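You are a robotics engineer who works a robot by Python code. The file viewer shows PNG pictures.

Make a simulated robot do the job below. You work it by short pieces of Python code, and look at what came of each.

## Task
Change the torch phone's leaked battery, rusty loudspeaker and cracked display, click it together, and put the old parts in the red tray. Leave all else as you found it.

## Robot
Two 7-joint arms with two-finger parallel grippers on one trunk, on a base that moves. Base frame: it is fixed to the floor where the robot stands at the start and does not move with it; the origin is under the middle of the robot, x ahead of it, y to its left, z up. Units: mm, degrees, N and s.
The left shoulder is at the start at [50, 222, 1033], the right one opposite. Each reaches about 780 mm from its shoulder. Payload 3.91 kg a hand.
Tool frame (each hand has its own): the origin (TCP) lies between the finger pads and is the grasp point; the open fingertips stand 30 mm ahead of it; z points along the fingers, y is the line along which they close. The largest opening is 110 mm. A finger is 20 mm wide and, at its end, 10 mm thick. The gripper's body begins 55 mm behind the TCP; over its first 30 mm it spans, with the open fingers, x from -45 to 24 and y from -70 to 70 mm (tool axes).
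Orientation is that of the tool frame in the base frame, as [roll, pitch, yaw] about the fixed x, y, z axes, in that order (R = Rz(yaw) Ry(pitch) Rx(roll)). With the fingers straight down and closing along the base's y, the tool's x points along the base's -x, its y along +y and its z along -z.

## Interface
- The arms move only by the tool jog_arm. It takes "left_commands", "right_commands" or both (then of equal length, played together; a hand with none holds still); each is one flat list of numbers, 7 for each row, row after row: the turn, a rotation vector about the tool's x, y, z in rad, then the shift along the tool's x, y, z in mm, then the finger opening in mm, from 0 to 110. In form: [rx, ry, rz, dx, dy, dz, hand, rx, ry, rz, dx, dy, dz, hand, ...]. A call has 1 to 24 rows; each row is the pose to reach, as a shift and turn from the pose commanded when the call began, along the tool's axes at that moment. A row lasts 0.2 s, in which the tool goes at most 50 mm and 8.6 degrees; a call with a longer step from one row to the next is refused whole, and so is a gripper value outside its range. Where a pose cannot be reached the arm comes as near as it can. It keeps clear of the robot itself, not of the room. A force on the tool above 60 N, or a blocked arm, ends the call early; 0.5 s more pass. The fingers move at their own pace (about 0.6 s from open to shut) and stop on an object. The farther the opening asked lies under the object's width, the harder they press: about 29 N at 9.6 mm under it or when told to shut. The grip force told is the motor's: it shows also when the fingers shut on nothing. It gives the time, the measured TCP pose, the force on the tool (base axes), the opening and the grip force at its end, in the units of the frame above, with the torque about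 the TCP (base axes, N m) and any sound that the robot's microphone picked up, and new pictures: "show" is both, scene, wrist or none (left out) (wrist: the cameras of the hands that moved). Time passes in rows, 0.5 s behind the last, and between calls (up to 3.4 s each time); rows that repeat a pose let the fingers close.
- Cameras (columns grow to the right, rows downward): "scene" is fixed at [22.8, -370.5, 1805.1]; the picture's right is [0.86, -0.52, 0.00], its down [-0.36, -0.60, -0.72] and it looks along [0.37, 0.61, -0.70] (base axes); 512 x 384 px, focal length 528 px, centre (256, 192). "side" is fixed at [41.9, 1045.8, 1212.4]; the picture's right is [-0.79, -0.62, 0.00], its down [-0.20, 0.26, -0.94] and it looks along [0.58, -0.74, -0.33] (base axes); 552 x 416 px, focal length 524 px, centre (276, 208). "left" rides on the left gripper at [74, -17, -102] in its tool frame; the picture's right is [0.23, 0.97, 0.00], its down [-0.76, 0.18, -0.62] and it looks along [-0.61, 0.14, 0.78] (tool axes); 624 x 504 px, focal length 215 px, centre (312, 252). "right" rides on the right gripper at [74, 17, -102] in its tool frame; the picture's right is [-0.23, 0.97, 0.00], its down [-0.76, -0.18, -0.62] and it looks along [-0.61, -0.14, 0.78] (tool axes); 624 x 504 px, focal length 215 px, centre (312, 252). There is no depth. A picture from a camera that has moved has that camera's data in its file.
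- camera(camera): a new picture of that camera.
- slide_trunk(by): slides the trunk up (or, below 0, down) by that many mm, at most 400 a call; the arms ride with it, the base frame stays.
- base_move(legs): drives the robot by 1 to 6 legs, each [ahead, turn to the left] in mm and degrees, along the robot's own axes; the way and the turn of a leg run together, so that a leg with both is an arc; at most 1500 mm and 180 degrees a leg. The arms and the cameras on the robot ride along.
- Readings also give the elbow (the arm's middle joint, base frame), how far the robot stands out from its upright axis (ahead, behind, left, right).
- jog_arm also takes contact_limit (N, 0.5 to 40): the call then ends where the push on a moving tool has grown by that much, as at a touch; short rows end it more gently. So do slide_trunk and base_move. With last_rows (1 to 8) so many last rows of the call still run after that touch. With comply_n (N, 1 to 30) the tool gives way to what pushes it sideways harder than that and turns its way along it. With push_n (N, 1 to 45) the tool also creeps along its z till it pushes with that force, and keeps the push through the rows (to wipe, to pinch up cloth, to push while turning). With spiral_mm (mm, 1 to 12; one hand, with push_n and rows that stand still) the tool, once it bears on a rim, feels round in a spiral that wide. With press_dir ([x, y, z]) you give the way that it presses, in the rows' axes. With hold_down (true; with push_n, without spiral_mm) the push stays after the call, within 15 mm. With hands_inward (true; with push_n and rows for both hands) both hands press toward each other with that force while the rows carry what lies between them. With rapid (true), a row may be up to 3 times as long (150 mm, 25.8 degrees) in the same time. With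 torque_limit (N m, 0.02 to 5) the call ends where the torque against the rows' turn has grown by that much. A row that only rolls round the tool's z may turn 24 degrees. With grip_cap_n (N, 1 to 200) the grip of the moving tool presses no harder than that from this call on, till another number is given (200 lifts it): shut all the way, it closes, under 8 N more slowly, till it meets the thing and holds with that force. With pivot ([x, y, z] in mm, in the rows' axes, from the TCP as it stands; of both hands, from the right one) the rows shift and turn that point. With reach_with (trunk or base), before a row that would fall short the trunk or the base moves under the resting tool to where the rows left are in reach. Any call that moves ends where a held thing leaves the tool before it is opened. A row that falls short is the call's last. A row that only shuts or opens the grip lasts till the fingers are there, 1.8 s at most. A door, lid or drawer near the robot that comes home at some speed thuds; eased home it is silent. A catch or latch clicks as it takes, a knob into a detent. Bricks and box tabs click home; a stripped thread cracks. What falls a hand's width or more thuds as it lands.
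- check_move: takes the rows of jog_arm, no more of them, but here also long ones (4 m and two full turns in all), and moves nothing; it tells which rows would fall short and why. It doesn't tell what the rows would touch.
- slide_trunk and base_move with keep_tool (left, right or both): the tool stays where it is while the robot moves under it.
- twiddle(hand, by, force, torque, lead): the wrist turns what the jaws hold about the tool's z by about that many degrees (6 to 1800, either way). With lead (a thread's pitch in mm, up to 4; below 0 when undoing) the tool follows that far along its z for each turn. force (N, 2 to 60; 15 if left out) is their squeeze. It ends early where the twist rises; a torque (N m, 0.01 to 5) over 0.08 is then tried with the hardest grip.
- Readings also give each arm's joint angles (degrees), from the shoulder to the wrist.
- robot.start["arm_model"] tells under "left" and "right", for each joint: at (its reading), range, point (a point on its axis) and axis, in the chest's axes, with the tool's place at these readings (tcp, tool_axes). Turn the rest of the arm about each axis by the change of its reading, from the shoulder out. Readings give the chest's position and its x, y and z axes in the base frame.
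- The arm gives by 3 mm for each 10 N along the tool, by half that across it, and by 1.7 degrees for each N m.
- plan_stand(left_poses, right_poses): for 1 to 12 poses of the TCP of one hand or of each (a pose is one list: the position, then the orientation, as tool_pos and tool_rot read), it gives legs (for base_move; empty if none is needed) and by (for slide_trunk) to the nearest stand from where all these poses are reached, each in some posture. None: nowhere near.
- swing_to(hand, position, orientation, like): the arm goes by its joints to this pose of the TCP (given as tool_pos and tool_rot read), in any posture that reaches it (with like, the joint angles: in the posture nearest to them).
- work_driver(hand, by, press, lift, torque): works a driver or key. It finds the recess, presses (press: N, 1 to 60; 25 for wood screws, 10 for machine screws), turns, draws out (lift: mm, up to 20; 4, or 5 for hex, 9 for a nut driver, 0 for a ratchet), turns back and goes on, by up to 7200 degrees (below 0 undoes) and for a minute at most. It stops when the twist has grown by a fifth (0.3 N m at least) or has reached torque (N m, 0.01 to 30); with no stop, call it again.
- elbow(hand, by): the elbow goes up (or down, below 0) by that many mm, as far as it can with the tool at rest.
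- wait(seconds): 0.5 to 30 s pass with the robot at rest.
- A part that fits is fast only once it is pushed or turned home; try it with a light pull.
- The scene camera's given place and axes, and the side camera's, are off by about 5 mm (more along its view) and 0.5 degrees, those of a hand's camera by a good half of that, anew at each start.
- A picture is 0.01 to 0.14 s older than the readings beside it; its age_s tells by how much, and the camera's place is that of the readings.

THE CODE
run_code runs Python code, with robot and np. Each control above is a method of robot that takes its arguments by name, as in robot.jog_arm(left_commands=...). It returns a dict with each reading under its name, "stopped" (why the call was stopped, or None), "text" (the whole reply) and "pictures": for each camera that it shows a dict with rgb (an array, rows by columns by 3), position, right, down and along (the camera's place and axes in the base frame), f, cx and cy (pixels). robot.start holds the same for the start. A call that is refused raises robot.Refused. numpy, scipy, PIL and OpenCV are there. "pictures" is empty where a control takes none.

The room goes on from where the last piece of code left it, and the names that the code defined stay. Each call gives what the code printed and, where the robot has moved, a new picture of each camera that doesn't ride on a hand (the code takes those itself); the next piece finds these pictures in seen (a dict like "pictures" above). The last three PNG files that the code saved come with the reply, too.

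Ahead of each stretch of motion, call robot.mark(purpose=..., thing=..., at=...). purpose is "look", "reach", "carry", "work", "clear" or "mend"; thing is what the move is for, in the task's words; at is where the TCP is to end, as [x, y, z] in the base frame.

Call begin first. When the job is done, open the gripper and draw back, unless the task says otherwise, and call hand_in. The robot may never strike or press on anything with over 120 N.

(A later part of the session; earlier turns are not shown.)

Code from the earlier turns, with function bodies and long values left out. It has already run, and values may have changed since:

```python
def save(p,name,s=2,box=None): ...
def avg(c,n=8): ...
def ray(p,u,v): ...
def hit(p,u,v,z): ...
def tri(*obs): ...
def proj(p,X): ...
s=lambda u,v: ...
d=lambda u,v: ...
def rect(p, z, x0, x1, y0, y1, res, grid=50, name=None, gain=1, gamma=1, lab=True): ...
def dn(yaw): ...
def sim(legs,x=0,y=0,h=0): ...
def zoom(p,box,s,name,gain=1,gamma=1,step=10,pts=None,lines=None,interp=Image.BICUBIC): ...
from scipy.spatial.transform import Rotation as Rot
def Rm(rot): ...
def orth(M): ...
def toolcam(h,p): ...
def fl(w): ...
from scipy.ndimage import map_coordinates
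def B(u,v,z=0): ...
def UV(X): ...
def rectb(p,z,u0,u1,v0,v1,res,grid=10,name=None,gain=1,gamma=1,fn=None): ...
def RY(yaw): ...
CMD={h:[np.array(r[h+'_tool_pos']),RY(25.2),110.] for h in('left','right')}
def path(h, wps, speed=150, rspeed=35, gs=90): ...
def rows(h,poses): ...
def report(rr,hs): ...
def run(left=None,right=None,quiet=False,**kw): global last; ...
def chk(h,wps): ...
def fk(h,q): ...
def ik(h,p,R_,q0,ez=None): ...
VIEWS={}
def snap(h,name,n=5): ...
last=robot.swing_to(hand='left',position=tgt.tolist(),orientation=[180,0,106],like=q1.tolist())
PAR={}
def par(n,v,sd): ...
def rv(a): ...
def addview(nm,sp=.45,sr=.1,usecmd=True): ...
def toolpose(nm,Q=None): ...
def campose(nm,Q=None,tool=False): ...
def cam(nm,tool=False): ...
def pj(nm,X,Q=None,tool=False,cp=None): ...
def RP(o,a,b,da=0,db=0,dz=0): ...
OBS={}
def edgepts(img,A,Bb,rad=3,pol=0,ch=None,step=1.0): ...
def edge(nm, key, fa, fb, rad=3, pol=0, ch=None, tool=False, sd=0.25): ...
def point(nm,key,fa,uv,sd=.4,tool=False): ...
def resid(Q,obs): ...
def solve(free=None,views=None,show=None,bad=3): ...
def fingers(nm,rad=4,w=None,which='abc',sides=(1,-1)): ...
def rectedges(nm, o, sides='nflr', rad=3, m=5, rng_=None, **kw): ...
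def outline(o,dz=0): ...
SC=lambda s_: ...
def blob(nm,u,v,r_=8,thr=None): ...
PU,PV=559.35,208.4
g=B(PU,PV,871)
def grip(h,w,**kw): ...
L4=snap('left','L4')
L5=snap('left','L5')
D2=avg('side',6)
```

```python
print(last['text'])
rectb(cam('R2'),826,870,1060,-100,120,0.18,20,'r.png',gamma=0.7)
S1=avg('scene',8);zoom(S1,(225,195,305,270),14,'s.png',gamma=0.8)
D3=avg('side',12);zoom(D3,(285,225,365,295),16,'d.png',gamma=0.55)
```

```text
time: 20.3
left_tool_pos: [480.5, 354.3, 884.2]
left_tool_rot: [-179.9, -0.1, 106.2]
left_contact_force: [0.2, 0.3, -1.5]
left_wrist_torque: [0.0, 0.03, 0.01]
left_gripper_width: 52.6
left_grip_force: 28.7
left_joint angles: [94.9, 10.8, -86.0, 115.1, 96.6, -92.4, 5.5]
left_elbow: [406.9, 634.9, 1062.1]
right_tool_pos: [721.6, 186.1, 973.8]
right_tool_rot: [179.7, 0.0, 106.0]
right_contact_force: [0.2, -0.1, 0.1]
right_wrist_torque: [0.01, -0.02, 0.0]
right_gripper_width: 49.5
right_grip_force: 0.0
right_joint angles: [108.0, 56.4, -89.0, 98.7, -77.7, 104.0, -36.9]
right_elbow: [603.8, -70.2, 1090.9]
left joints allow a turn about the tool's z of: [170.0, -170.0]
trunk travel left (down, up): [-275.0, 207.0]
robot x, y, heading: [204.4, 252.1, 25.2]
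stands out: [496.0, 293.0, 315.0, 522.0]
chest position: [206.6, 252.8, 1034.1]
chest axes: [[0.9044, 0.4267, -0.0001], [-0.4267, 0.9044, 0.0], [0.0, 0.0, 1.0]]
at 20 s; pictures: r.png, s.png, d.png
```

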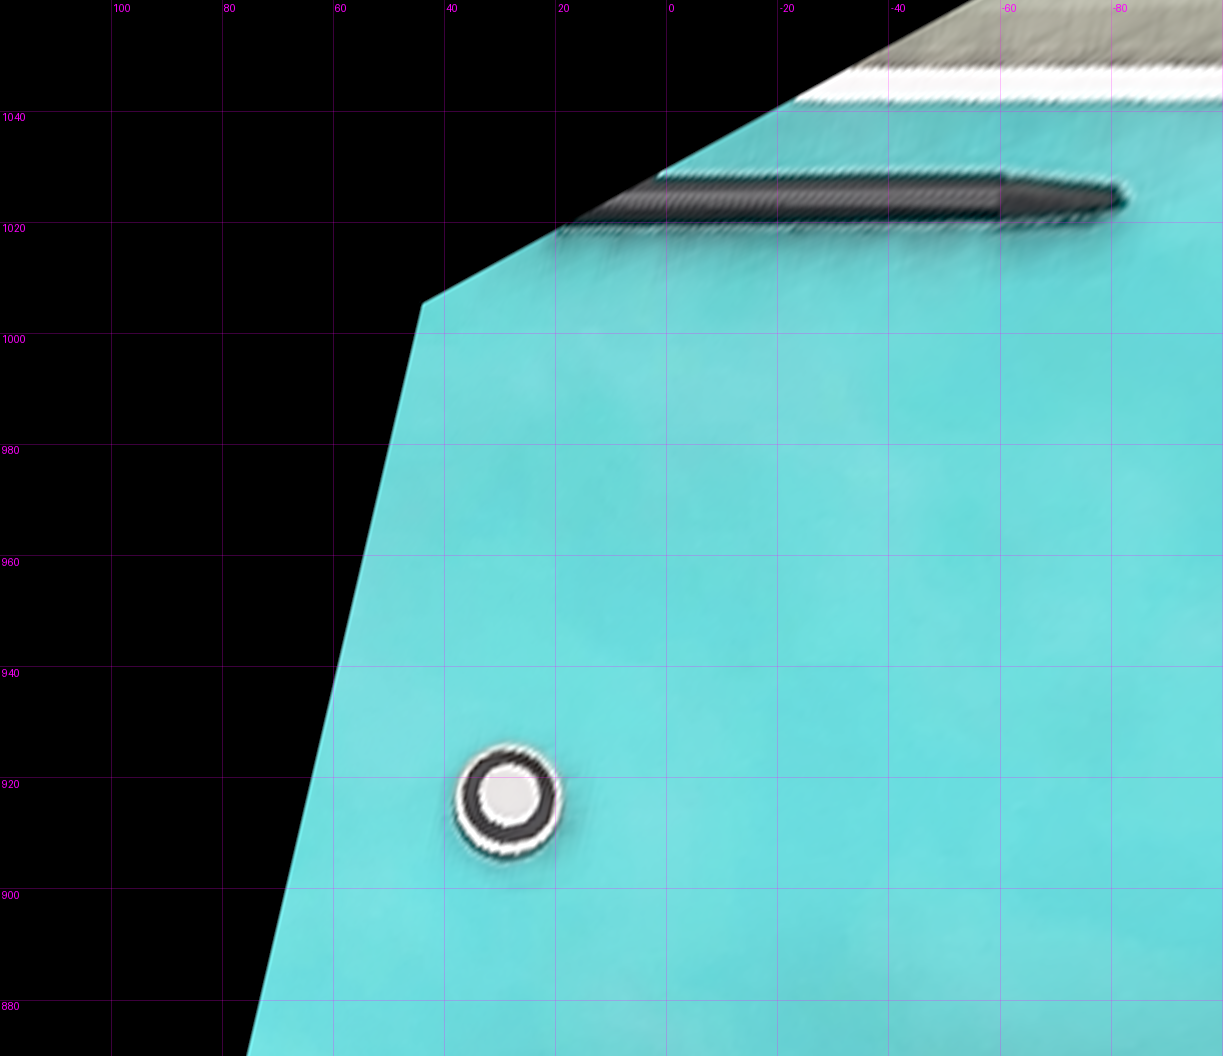

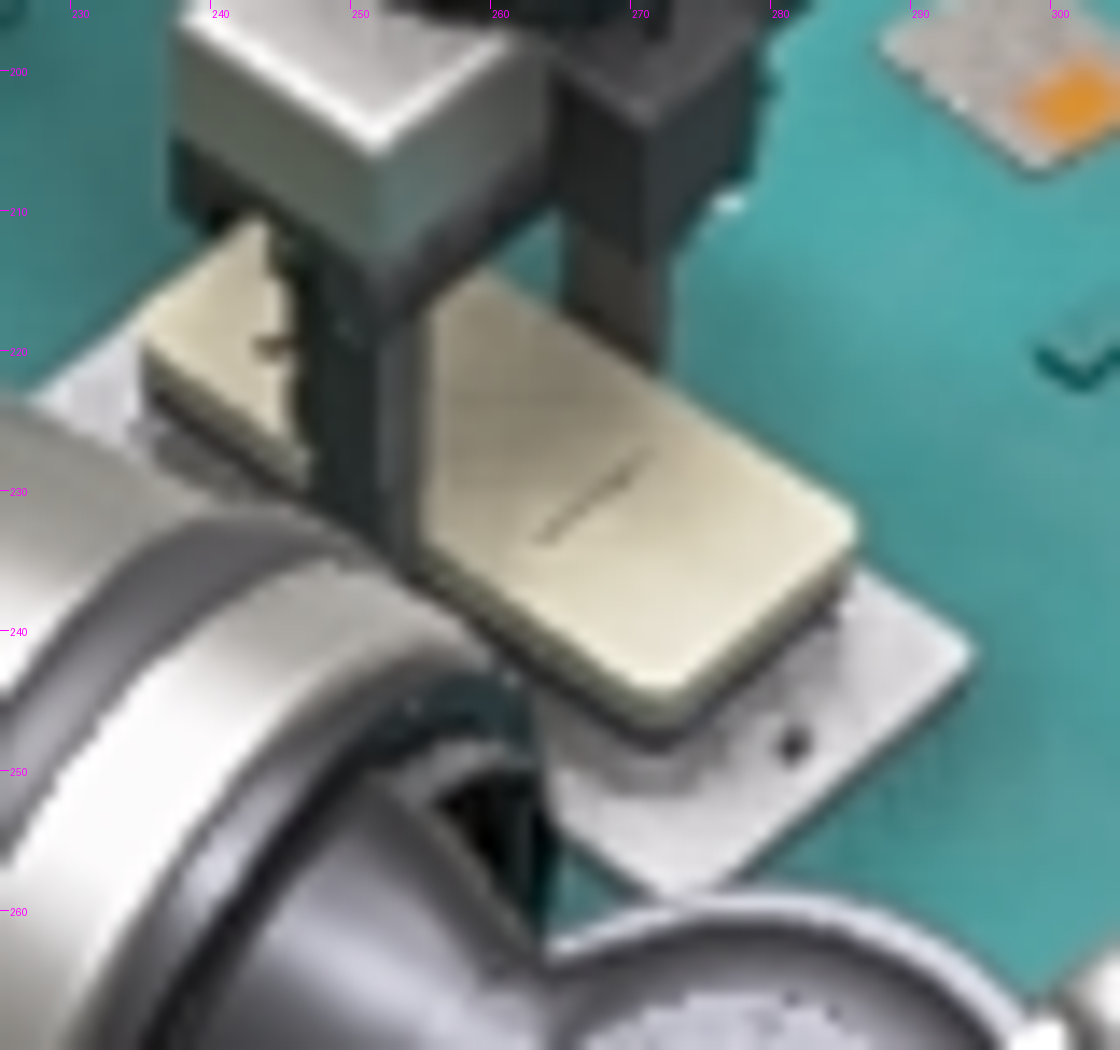

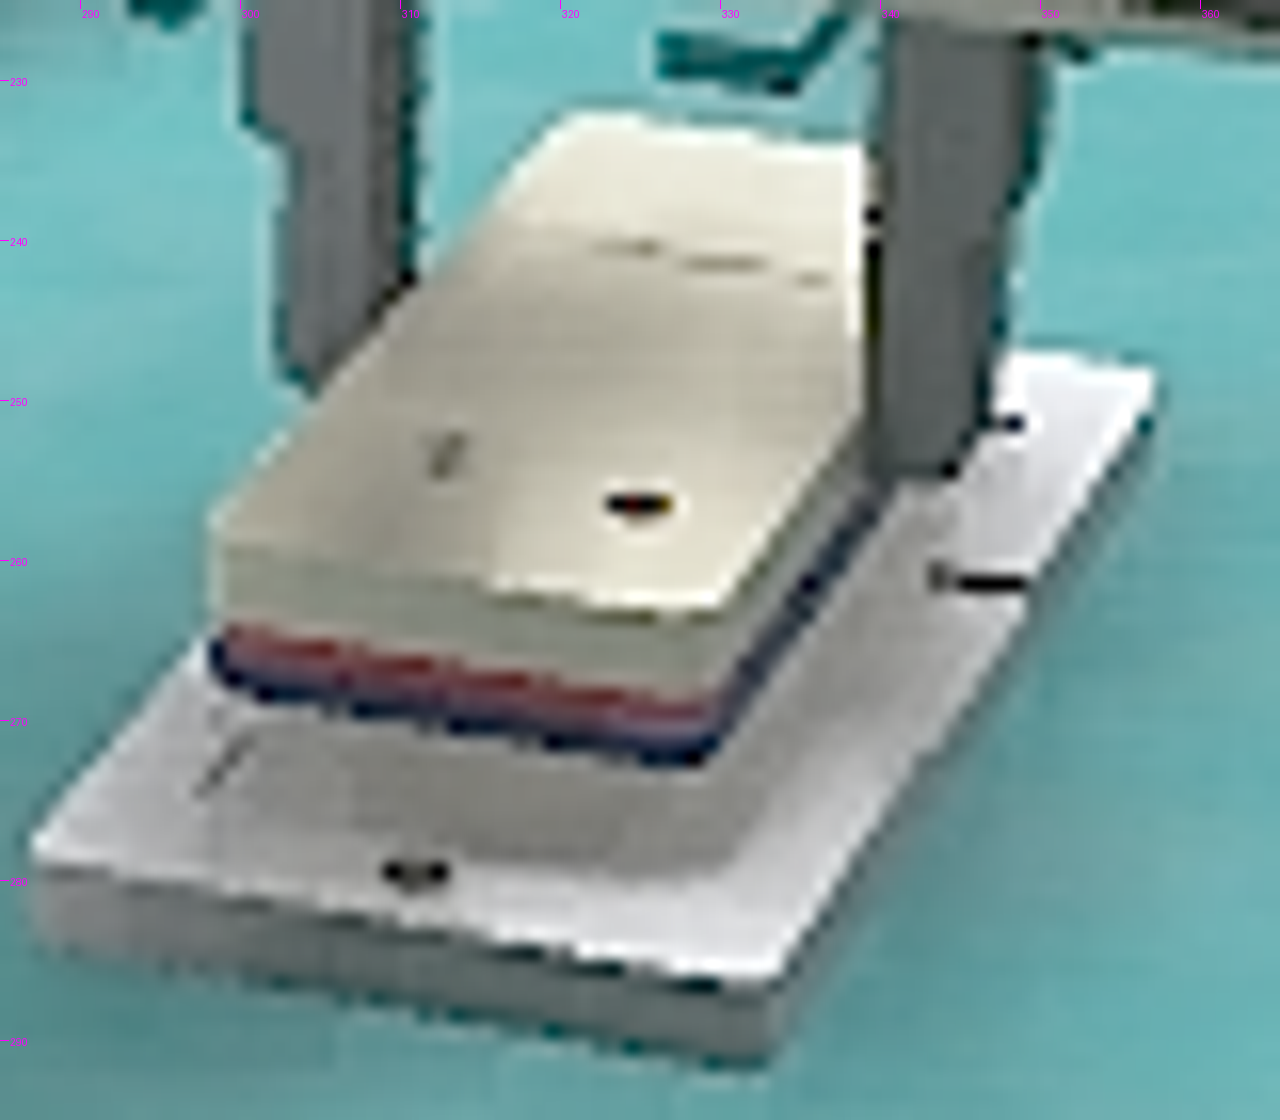

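```python
def RT(pitch,yaw=-74): return RY(yaw)@rv([0,pitch,0])
print(UV(RT(90)[:,0]),UV(RT(90)[:,1]),UV(RT(90)[:,2]))
def chk2(l,r_):
    a={h+'_commands':rows(h,[(np.array(p,float),RY(y) if np.isscalar(y) else y,g) for p,y,g in w]) for h,w in(('left',l),('right',r_)) if w}
    print(robot.check_move(**a)['text'])
LZ=958
chk2([(B(PU,PV,LZ),-74,42)]*4,[(B(660,20,960),RT(40),66),(B(PU,95,915),RT(90),66),(B(PU,160,915),RT(90),66),(B(PU,190,915),RT(90),54)])
chk2([(B(PU,PV,LZ),-74,42),(B(PU,PV,990),-74,42),(B(730,60,990),-74,42),(B(730,60,865),-74,42)],[(B(660,20,960),RT(40),66),(B(PU,190,915),RT(90),66),(B(PU,190,915),RT(90),66),(B(PU,190,915),RT(90),54)])
chk('left',[(B(PU,PV,LZ),-74,42),(B(550,400,960),-74,42),(B(550,572,940),-74,42),(B(550,572,855),-74,42),(B(550,572,940),-74,42),(B(548,385,940),-74,42),(B(548,385,855),-74,42),(B(760,412,900),-74,42),(B(760,412,855),-74,42),(B(PU,PV,LZ),-74,42)])
q=np.array(last['right_joint angles'])
for a in np.linspace(0,1,6):
    q,e=ik('right',B(745,-20,975)*(1-a)+a*B(PU,95,915),RT(90*a),q);print(q.round(0),e.round(1),UV(fk('right',q)[2][3]),UV(fk('right',q)[2][5]))
```

```text
[-0.  0.  1.] [ 1. -0.  0.] [ 0.  1. -0.]
every row is in reach
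left hand would fall short: row 3, 4 (row 3: joint 2 at its end (1 is at the shoulder); short by 32.0 mm and 0.0 degrees; no clear posture reaches the last pose from here; it does with the base 100.0 mm ahead and 0.0 to the left; it does with the tool turned by [4.0, -14.0, 0.0] degrees about the base axes; with reach_with the robot looks for a place from which the rows are in reach)
left every row is in reach
[108.  56. -89.  99. -77. 104. -37.] 0.0 [ 562.35 -230.48 1089.78] [ 745.03  -20.03 1165.  ]
[104.  67. -86. 109. -68.  90. -36.] 0.0 [ 525.58 -266.19 1067.62] [ 707.9   -55.74 1143.69]
[ 99.  78. -85. 119. -59.  73. -40.] 0.0 [ 479.93 -294.63 1047.71] [ 670.77  -85.7  1104.7 ]
[ 93.  88. -89. 128. -47.  54. -53.] 0.0 [ 433.46 -312.11 1035.19] [ 633.64 -104.73 1050.65]
[  88.   93. -100.  135.  -27.   39.  -81.] 0.0 [ 403.46 -318.74 1029.71] [ 596.5  -108.71  985.68]
[  80.   92. -112.  138.    7.   36. -127.] 0.0 [ 410.99 -317.26 1024.05] [559.36 -95.   914.96]
at 20 s; pictures: scene, side
```

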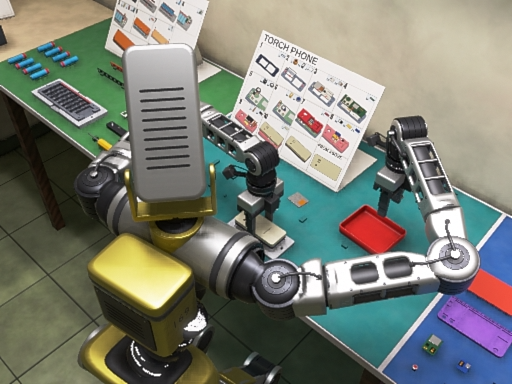

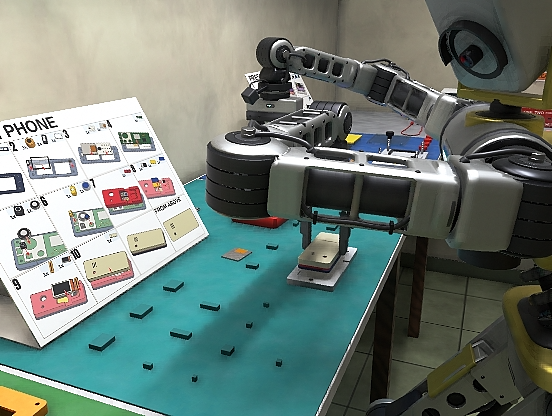

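```python
robot.mark(purpose='reach',thing='torch phone body (to hold it while the cover comes off)',at=B(PU,100,915).tolist())
run(left=path('left',[(B(PU,PV,LZ),None,None)],speed=50),right=path('right',[(B(610,45,930),RT(66),62),(B(PU,100,915),RT(90),66)],speed=110,rspeed=28))
R3=snap('right','R3');addview('R3');L6=snap('left','L6');addview('L6')
save(R3,'r.png',2);zoom(R3,(230,130,400,280),8,'r2.png',gamma=0.7);zoom(L6,(200,0,460,290),4,'l.png')
```

```text
left uvz [559.28 208.31 957.1 ] err [-0.07 -0.09 -0.9 ] rerr [0.1 0.1 0.2] F [-0.59  0.48 -1.3 ] T [ 0.05  0.02 -0.02] w 52.6 g 29.0 J [102.8, 10.3, -78.3, 111.0, 107.0, -98.2, 4.2] elb [403.2, 630.5, 1099.5]
right uvz [559.06  99.04 915.8 ] err [-0.29 -0.96  0.8 ] rerr [-0.05 -0.09  0.  ] F [ 0.3   0.33 -0.4 ] T [-0.   -0.01 -0.02] w 66.2 g 0.1 J [75.8, 90.7, -106.6, 138.5, 7.9, 34.4, -127.3] elb [484.4, -187.1, 1021.4]
  t 24.6 stopped: None ["left joints allow a turn about the tool's z of: [180.0, -200.0]", "right joints allow a turn about the tool's z of: [300.0, -40.0]"]
at 25 s; pictures: scene, side, r.png, r2.png, l.png
```

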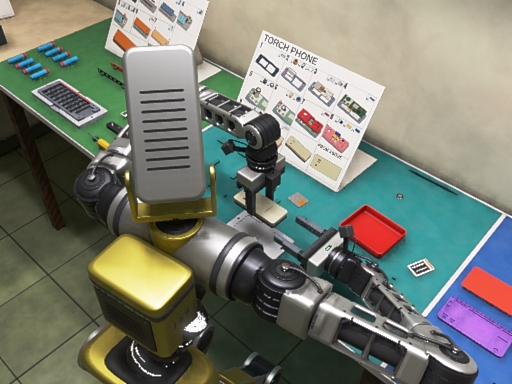

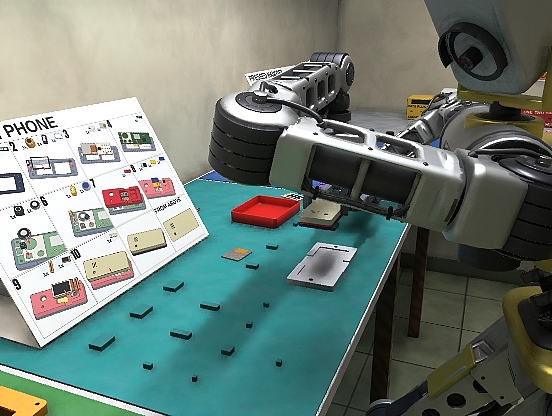

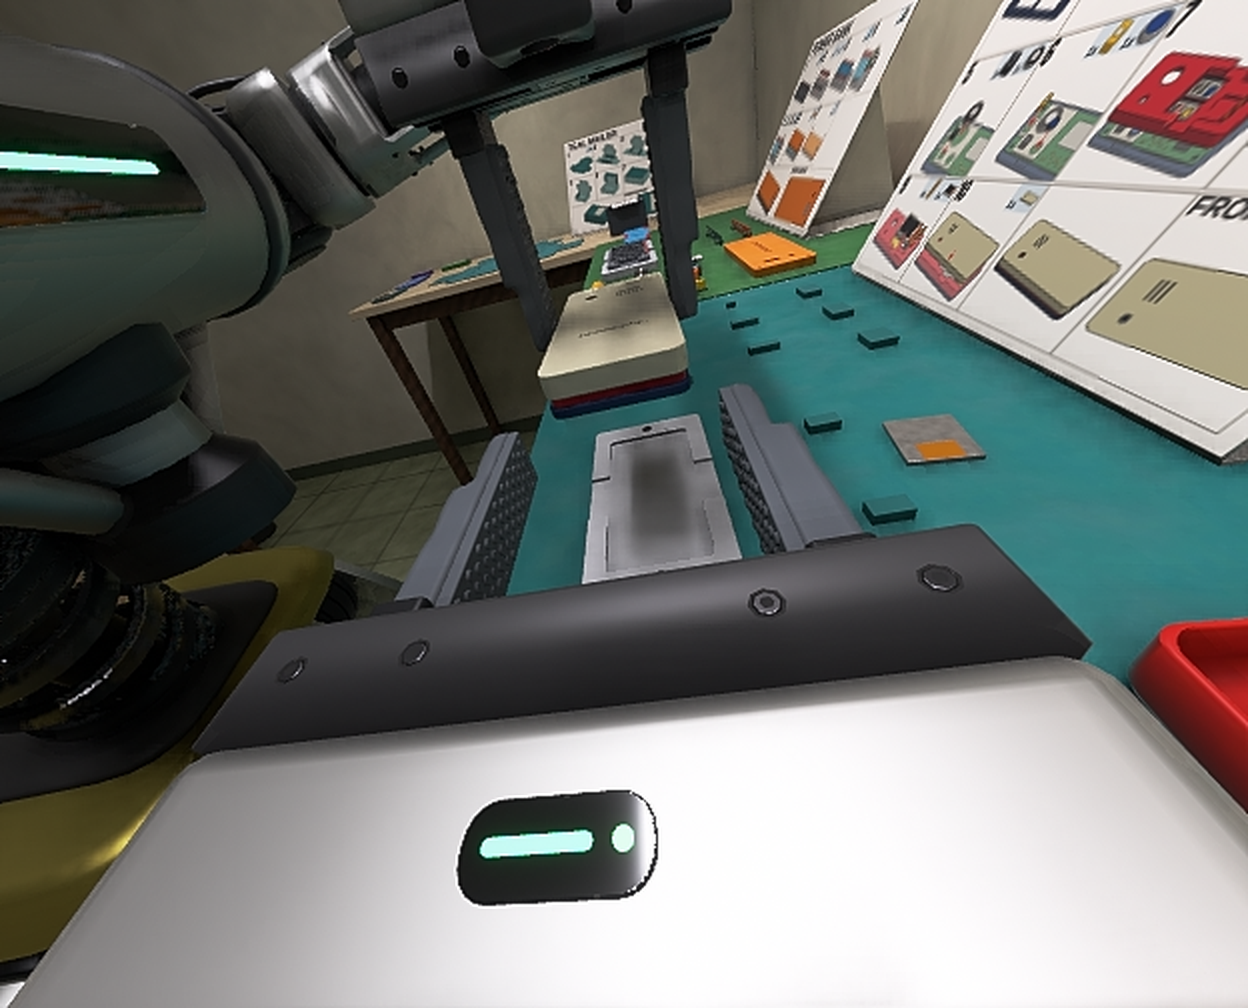

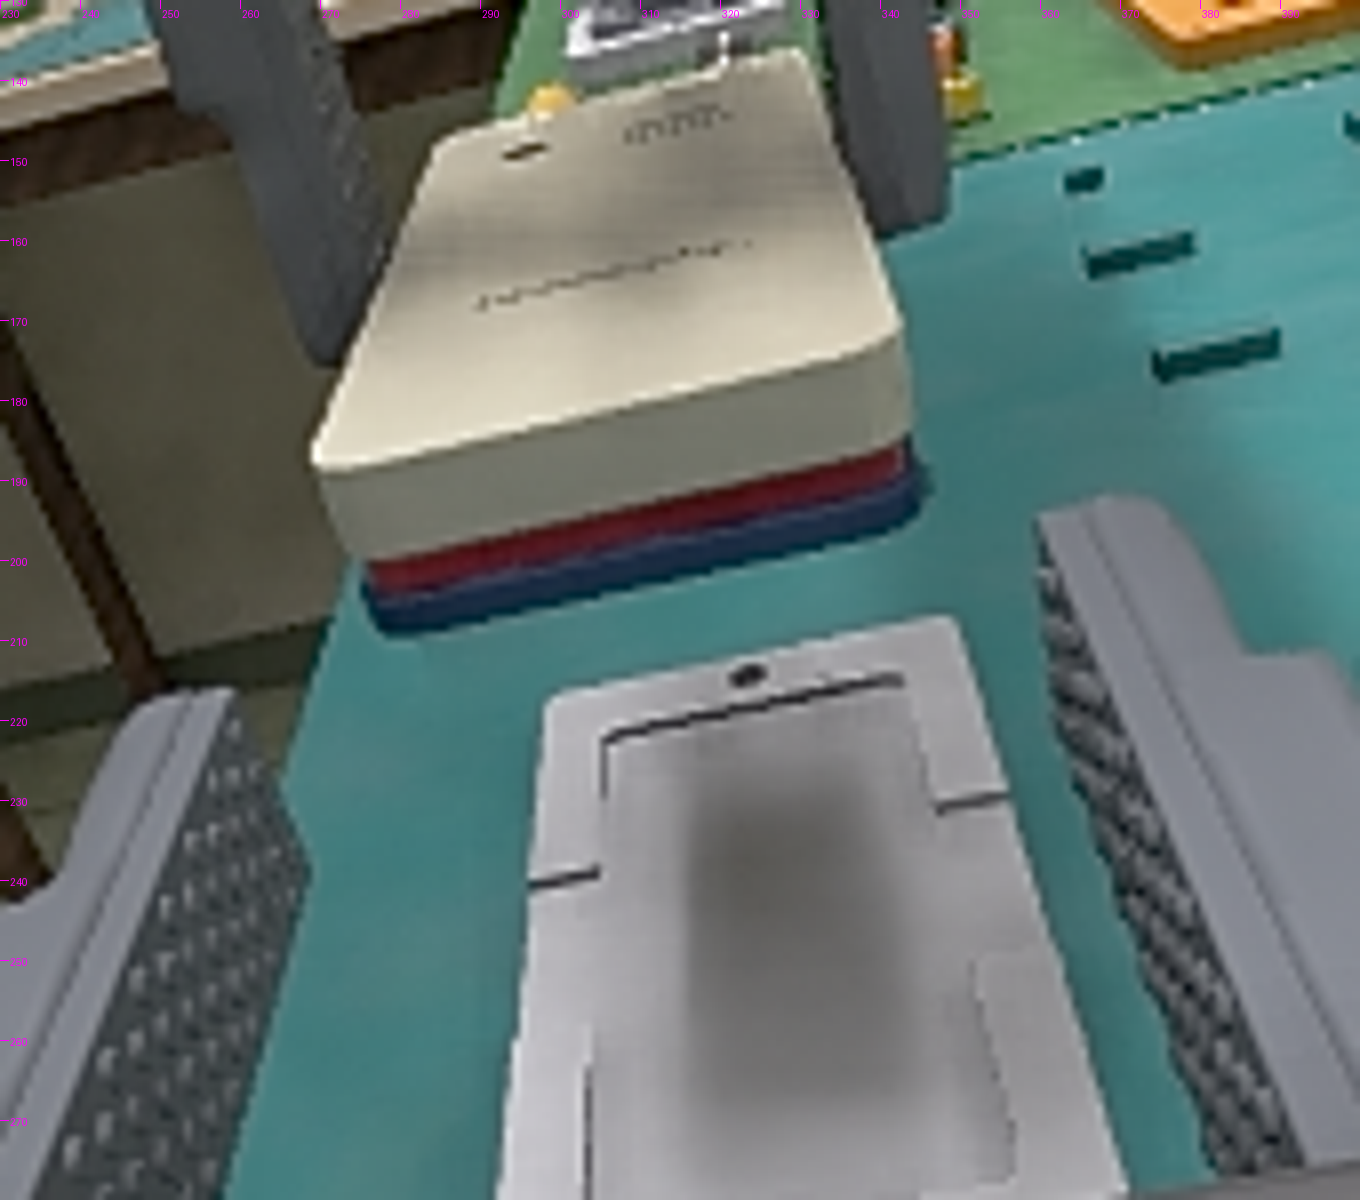

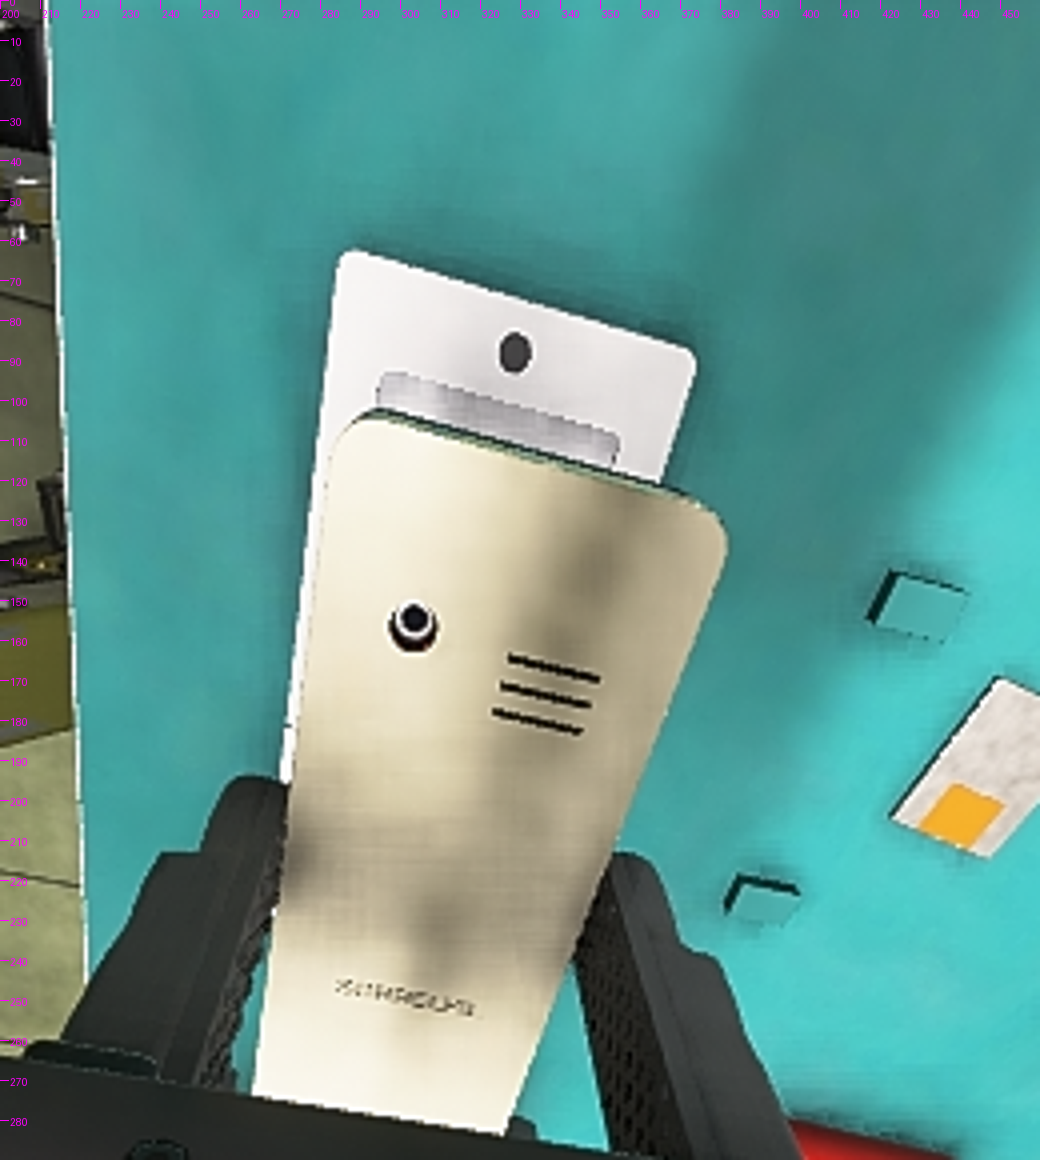

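```python
par('cov6',PAR['cover']+[0,0,LZ-871,0,0,0],[3,3,3,1,.1,.2])
fingers('R3',2);fingers('L4',2,which='c',w=52.6)
for it in range(2):
    rr_=3 if it==0 else 1.5
    rectedges('R3','plate','nfl',rad=rr_,rng_={'n':(.3,1),'f':(.3,1)})
    edge('R3','platen2',RP('plate',-1,-.85),RP('plate',-1,-.3),rr_);edge('R3','platef2',RP('plate',1,-.85),RP('plate',1,-.3),rr_)
    rectedges('R3','disp','fl',rad=rr_,m=2)
    rectedges('R3','cov6','nflr',rad=rr_,m=8,rng_={'n':(-1,-.3),'f':(-1,-.3)})
    rectedges('L6','cov6','nf',rad=rr_,m=8,rng_={'n':(-.8,.1),'f':(-.8,.4)});edge('L6','coverl',RP('cov6',-.7,1),RP('cov6',.7,1),2,pol=-1)
    rectedges('L6','plate','nfl',rad=rr_,rng_={'n':(.7,1),'f':(.7,1)});rectedges('L6','disp','flr',rad=rr_,m=2)
    for nm in('L4','L5'): rectedges(nm,'plate','nfl',rad=rr_,rng_={'n':(.3,1),'f':(.3,1)})
    for nm in('L4','L5','L6','R3'):
        u,v=pj(nm,SC(1)(PAR));point(nm,'scr1',SC(1),blob(nm,u,v,4 if nm=='R3' else 11 if nm!='L6' else 7),.25)
    solve(show=['plate','cover','cov6','disp','m_left','m_right','v_L4','v_L5','v_L6','v_R3'] if it else [])
for nm in('L4','L6','R3'):
    a,R_=toolpose(nm);print(nm,UV(a),UV(np.degrees(Rot.from_matrix(R_@VIEWS[nm]['cmd'][1].T).as_rotvec())))
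p=cam('R3');c=PAR['cov6']
zs=np.arange(2,-20,-.5)
for z in zs:
    X=np.array([RP('cov6',a,-1,dz=z)(PAR) for a in np.linspace(-.7,.7,40)]);uv=proj(p,X)-.5
    print(z,np.array([map_coordinates(p['rgb'][...,k],[uv[:,1],uv[:,0]],order=1).mean() for k in range(3)]).round(0))
```

```text
rms 0.65 n 124 [(('R3', 'scr1'), [-0.2, -1.5])]
rms 0.52 n 124 []
  m_left [-0.4   1.85 -3.07  0.03  0.18  0.31] +- [0.32 0.3  0.3  0.09 0.14 0.07]
  m_right [-3.33  0.36  3.09  0.1   0.22 -0.03] +- [0.24 0.2  0.25 0.07 0.1  0.05]
  plate [559.15 208.49 832.36   0.06  38.9   80.88] +- [0.2  0.25 0.39 0.07 0.09 0.15]
  cover [559.14 208.53 847.22   0.15  27.08  62.93] +- [0.21 0.29 0.48 0.13 0.1  0.22]
  disp [720.8  217.96 825.77  -8.43  18.34  22.19] +- [0.45 0.32 0.49 0.33 0.21 0.12]
  v_L4 [-0.03  0.08  0.25  0.02 -0.    0.01] +- [0.22 0.22 0.3  0.1  0.1  0.08]
  v_L5 [-0.08  0.04  0.07  0.    0.01  0.01] +- [0.22 0.22 0.31 0.1  0.1  0.08]
  v_R3 [ 0.43 -0.27 -0.45 -0.05 -0.09 -0.07] +- [0.26 0.37 0.29 0.08 0.08 0.08]
  v_L6 [ 0.22  0.06 -0.08 -0.04  0.07  0.01] +- [0.23 0.27 0.31 0.09 0.08 0.07]
  cov6 [559.59 208.92 934.15   0.03  26.95  62.87] +- [0.24 0.31 0.32 0.2  0.07 0.18]
L4 [559.09 208.55 870.63] [0.07 0.06 0.12]
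L6 [559.58 208.31 957.57] [0.05 0.14 0.13]
R3 [559.65  99.17 914.93] [-0.1  -0.14 -0.07]
2.0 [201. 192. 165.]
1.5 [203. 194. 168.]
1.0 [210. 202. 177.]
0.5 [203. 197. 174.]
0.0 [141. 137. 118.]
-0.5 [84. 83. 67.]
-1.0 [78. 78. 65.]
-1.5 [82. 83. 71.]
-2.0 [82. 84. 72.]
-2.5 [82. 84. 73.]
-3.0 [82. 84. 73.]
-3.5 [82. 84. 73.]
-4.0 [82. 84. 73.]
-4.5 [81. 83. 72.]
-5.0 [81. 83. 72.]
-5.5 [81. 83. 72.]
-6.0 [81. 82. 72.]
-6.5 [81. 83. 72.]
-7.0 [81. 83. 72.]
-7.5 [83. 84. 74.]
-8.0 [88. 86. 77.]
-8.5 [79. 71. 64.]
-9.0 [52. 34. 30.]
-9.5 [39. 11. 10.]
-10.0 [43.  7.  9.]
-10.5 [47.  8. 12.]
-11.0 [47. 10. 16.]
-11.5 [40. 11. 19.]
-12.0 [31. 13. 24.]
-12.5 [27. 21. 34.]
-13.0 [27. 29. 44.]
-13.5 [18. 25. 42.]
-14.0 [11. 21. 37.]
-14.5 [10. 21. 37.]
-15.0 [10. 21. 36.]
-15.5 [ 6. 21. 34.]
-16.0 [ 3. 22. 32.]
-16.5 [14. 41. 48.]
-17.0 [42. 79. 83.]
-17.5 [51. 97. 99.]
-18.0 [45. 95. 96.]
-18.5 [41. 93. 94.]
-19.0 [41. 93. 94.]
-19.5 [41. 94. 94.]
at 25 s; pictures: none, as the robot has not moved
```

```python
VZ=912.9
robot.mark(purpose='reach',thing='front frame of the phone',at=B(559.3,190,VZ).tolist())
run(right=path('right',[(B(559.3,115,VZ),None,64),(B(559.3,190,VZ),None,62)],speed=25),contact_limit=4)
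if not last['stopped']:
    grip('right',42);report(last,['left'])
R4=snap('right','R4');addview('R4');L7=snap('left','L7');addview('L7')
zoom(R4,(170,100,450,320),5,'r.png',gamma=0.7);zoom(L7,(200,50,460,290),4,'l.png',gamma=.7)
```

```text
right uvz [559.   189.56 912.2 ] err [-0.3  -0.44 -0.7 ] rerr [-0.   0.   0.1] F [ 0.03  0.82 -0.8 ] T [-0.01 -0.01 -0.01] w 62.4 g 0.0 J [68.6, 69.4, -99.6, 139.4, 33.3, 14.6, -152.2] elb [563.7, -125.1, 985.1]
  t 29.5 stopped: None ["right joints allow a turn about the tool's z of: [360.0, -120.0]"]
right uvz [559.03 189.66 912.2 ] err [-0.27 -0.34 -0.7 ] rerr [ 0.01 -0.1  -0.1 ] F [ 0.16 -0.15 -0.6 ] T [-0.01 -0.05 -0.02] w 53.6 g 28.5 J [68.6, 69.4, -99.6, 139.4, 33.3, 14.6, -152.2] elb [563.7, -125.1, 985.1]
  t 30.3 stopped: None ["right joints allow a turn about the tool's z of: [360.0, -120.0]"]
left uvz [559.19 208.34 957.1 ] err [-0.16 -0.06 -0.9 ] rerr [0.1 0.1 0.2] F [-0.3  0.4 -0.4] T [0.02 0.01 0.  ] w 52.6 g 29.1 J [102.5, 10.3, -78.6, 111.2, 106.7, -98.0, 4.2] elb [404.7, 628.9, 1103.9]
  t 30.3 stopped: None ["right joints allow a turn about the tool's z of: [360.0, -120.0]"]
at 30 s; pictures: scene, side, r.png, l.png
```

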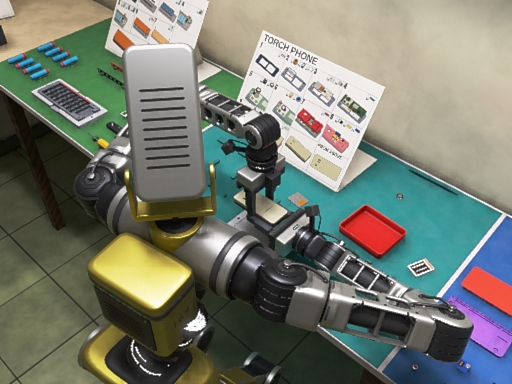

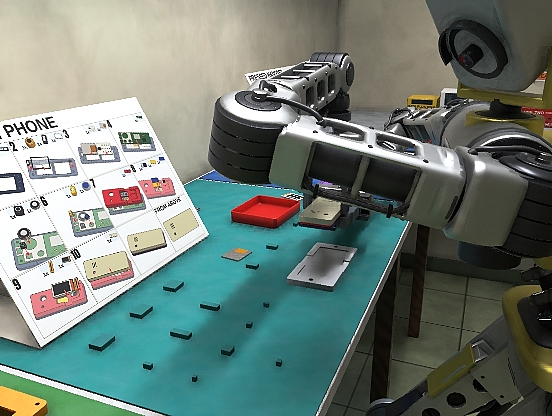

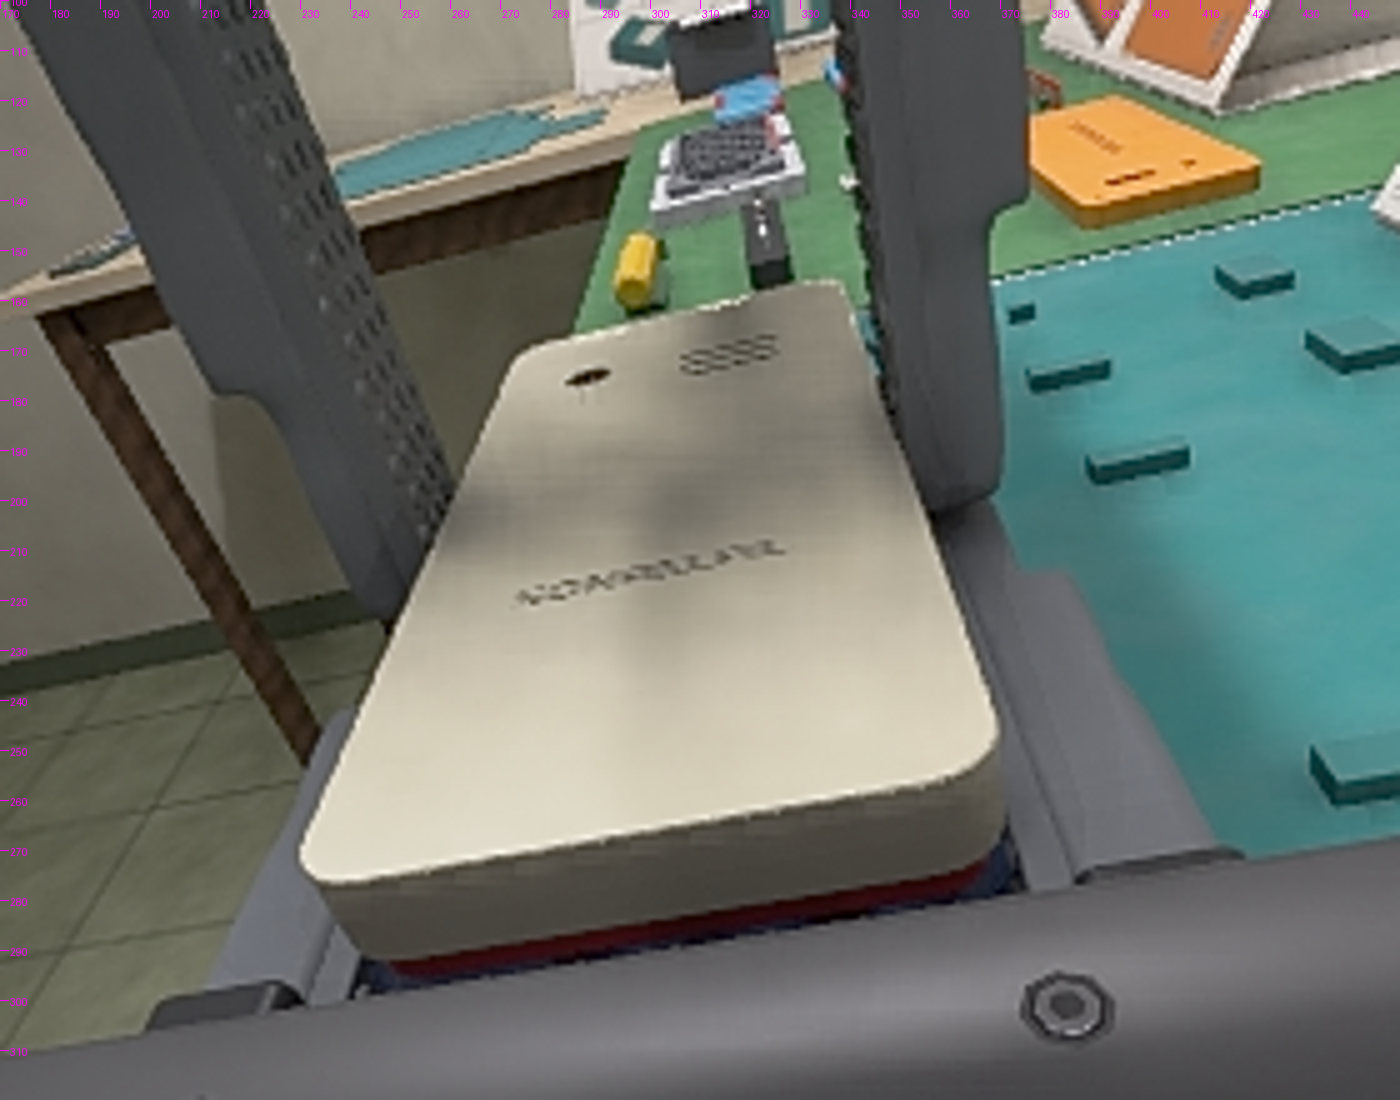

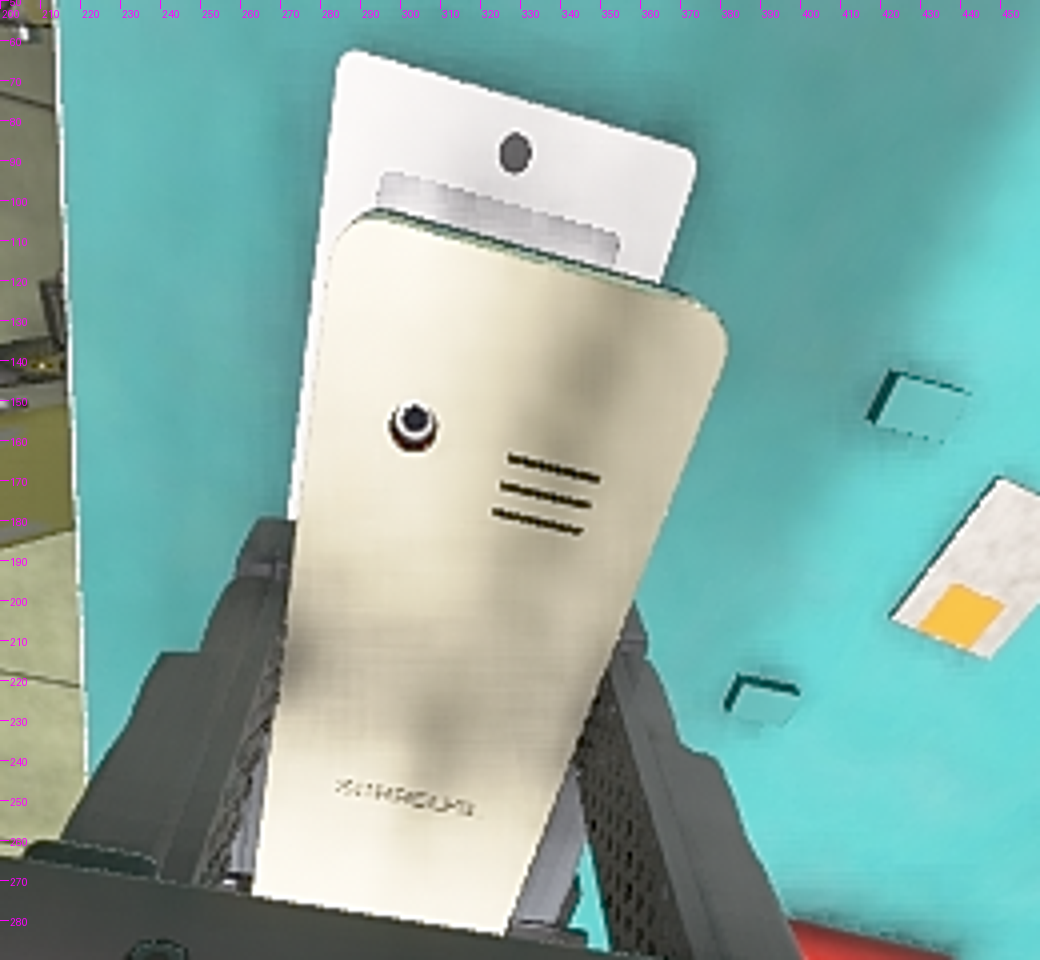

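```python
robot.mark(purpose='work',thing='back cover',at=B(PU,PV,LZ+14).tolist())
run(left=path('left',[(B(PU,PV,LZ+14),None,None)],speed=7),contact_limit=16);report(last,['right'])
R5=snap('right','R5');addview('R5');L8=snap('left','L8');addview('L8')
zoom(R5,(170,100,450,320),5,'r.png',gamma=0.7);zoom(L8,(200,50,460,290),4,'l.png',gamma=.7)
```

```text
left uvz [559.76 207.44 971.7 ] err [ 0.41 -0.96 -0.3 ] rerr [0.1 0.1 0.2] F [-0.04  0.22 -0.1 ] T [ 0.   -0.02  0.02] w 52.6 g 29.2 J [103.8, 10.0, -77.2, 110.1, 108.3, -99.3, 4.1] elb [401.9, 629.9, 1110.8]
  t 32.9 stopped: None ["left joints allow a turn about the tool's z of: [180.0, -200.0]", 'heard: pop']
right uvz [559.   189.56 912.1 ] err [-0.3  -0.44 -0.8 ] rerr [-0.01 -0.1   0.1 ] F [ 0.29 -0.08 -0.5 ] T [-0.03  0.01  0.01] w 53.6 g 29.0 J [68.6, 69.4, -99.6, 139.4, 33.3, 14.6, -152.2] elb [563.7, -125.1, 985.1]
  t 32.9 stopped: None ["left joints allow a turn about the tool's z of: [180.0, -200.0]", 'heard: pop']
at 33 s; pictures: scene, side, r.png, l.png
```

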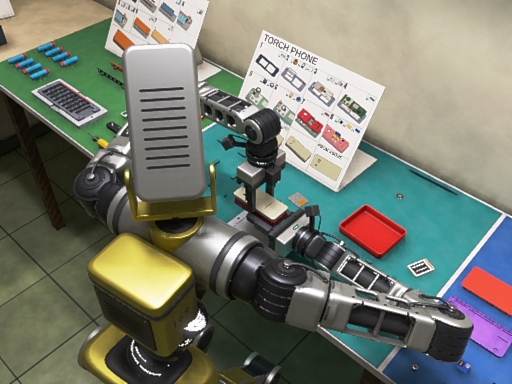

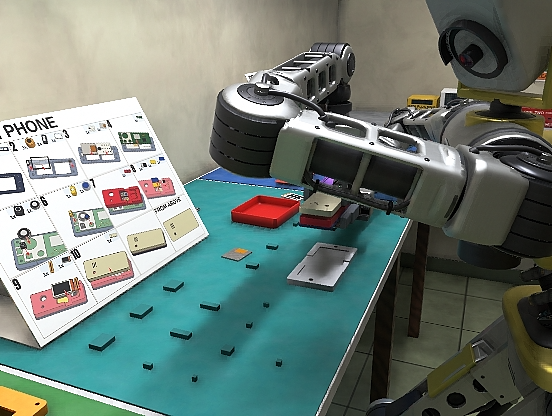

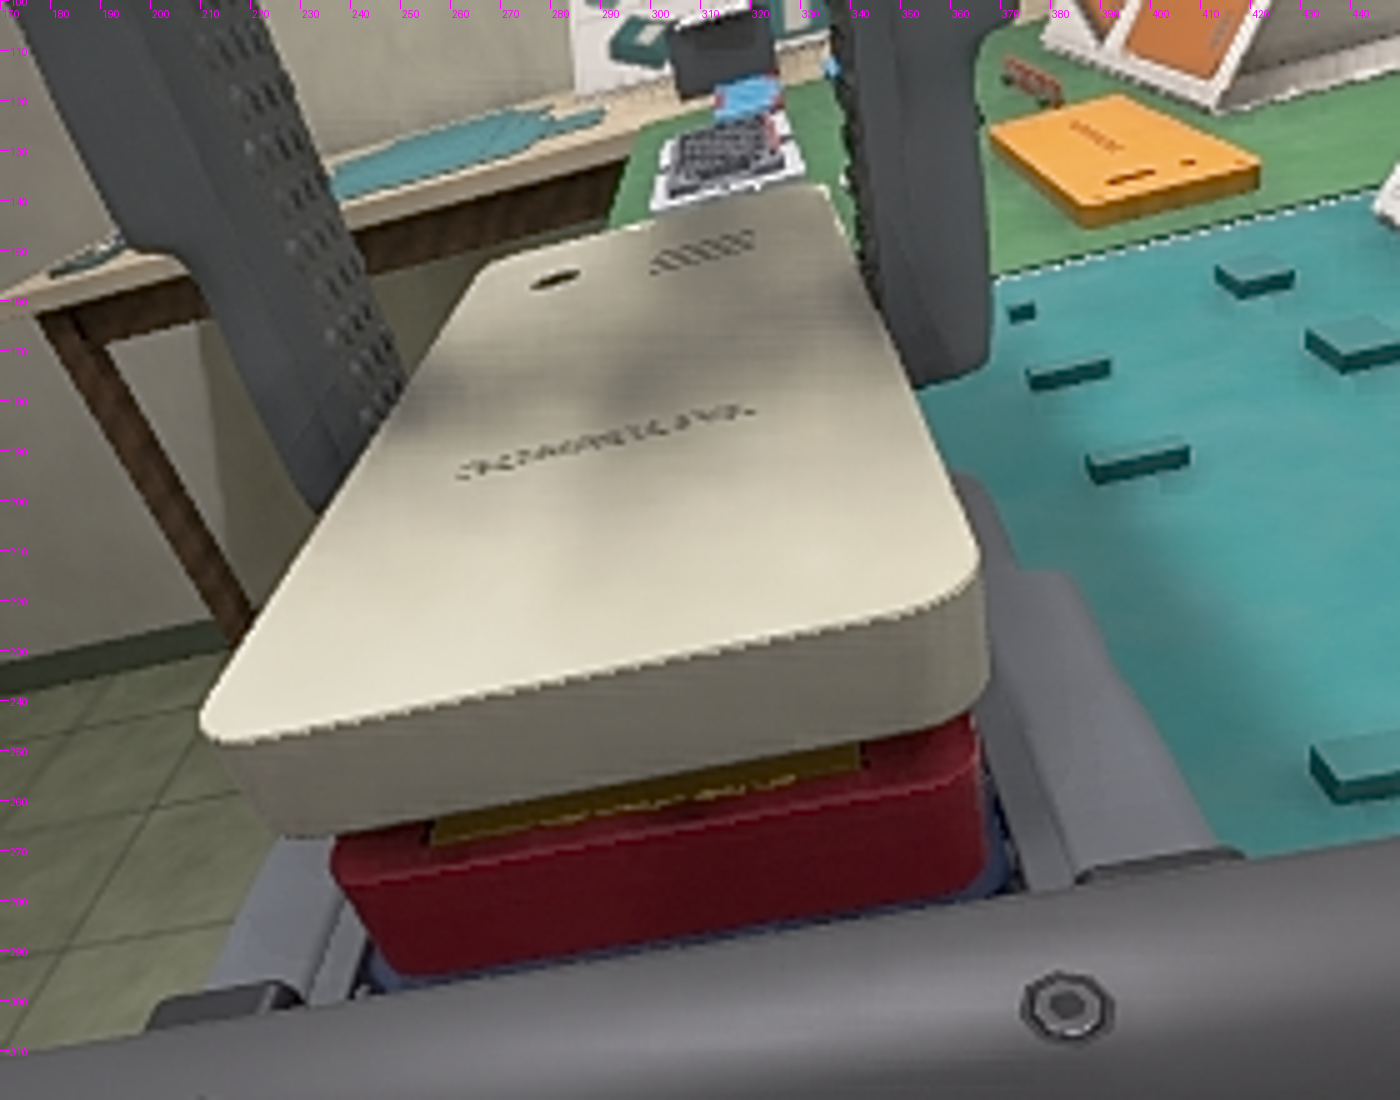

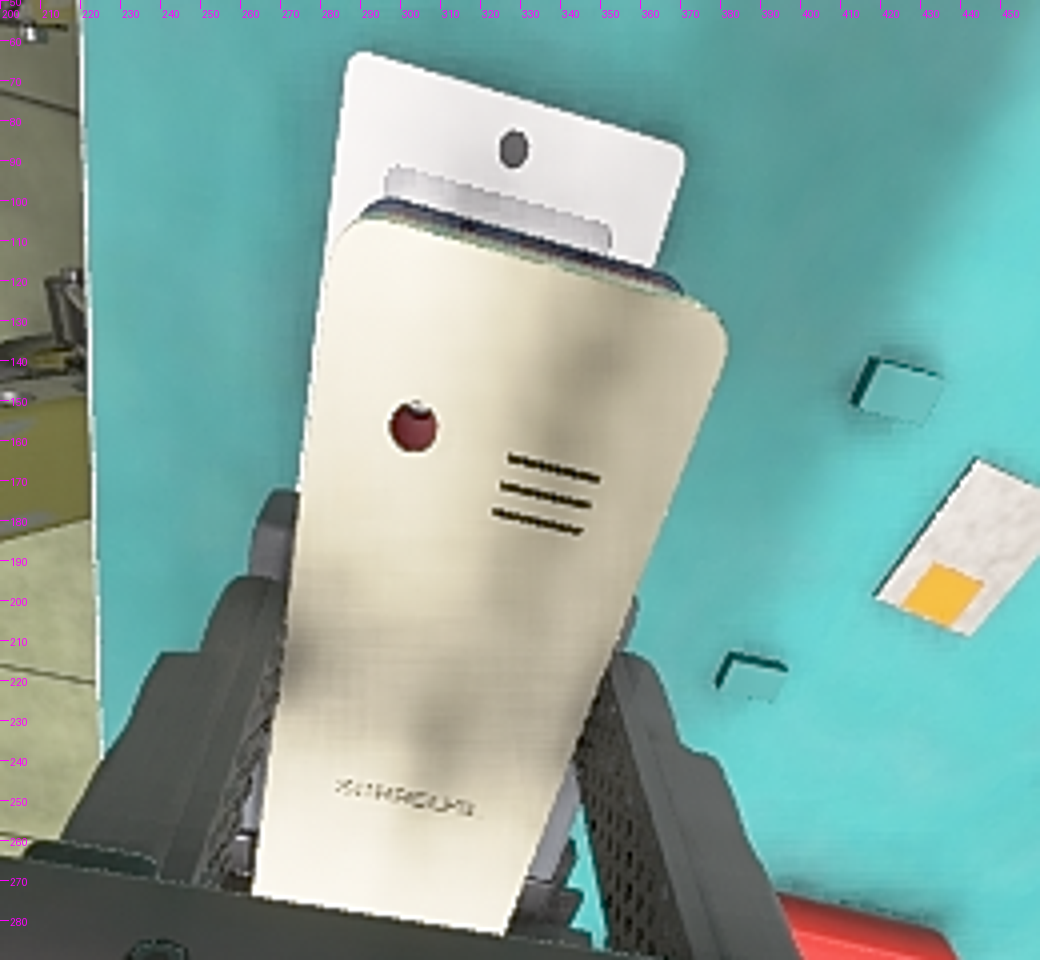

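```python
CU,CV=550,570
robot.mark(purpose='carry',thing='back cover',at=B(CU,CV,856).tolist())
run(left=path('left',[(B(PU,PV+5,982),None,None),(B(556,330,975),None,None),(B(551,530,915),None,None),(B(CU,CV,880),None,None),(B(CU,CV,866),None,None)],speed=170))
L9=snap('left','L9');addview('L9');save(L9,'l.png',2)
R6=snap('right','R6',8);addview('R6');zoom(R6,(210,150,400,310),8,'r.png',gamma=0.8)
```

```text
left uvz [550.17 570.87 865.8 ] err [ 0.17  0.87 -0.2 ] rerr [0.1 0.  0.1] F [ 0.08 -0.44 -0.6 ] T [ 0.02 -0.02 -0.02] w 52.6 g 29.4 J [84.7, 81.1, -80.2, 123.6, 91.8, -94.4, -56.6] elb [91.3, 764.3, 1035.7]
  t 36.1 stopped: None ["left joints allow a turn about the tool's z of: [110.0, -220.0]"]
at 36 s; pictures: scene, side, l.png, r.png
```

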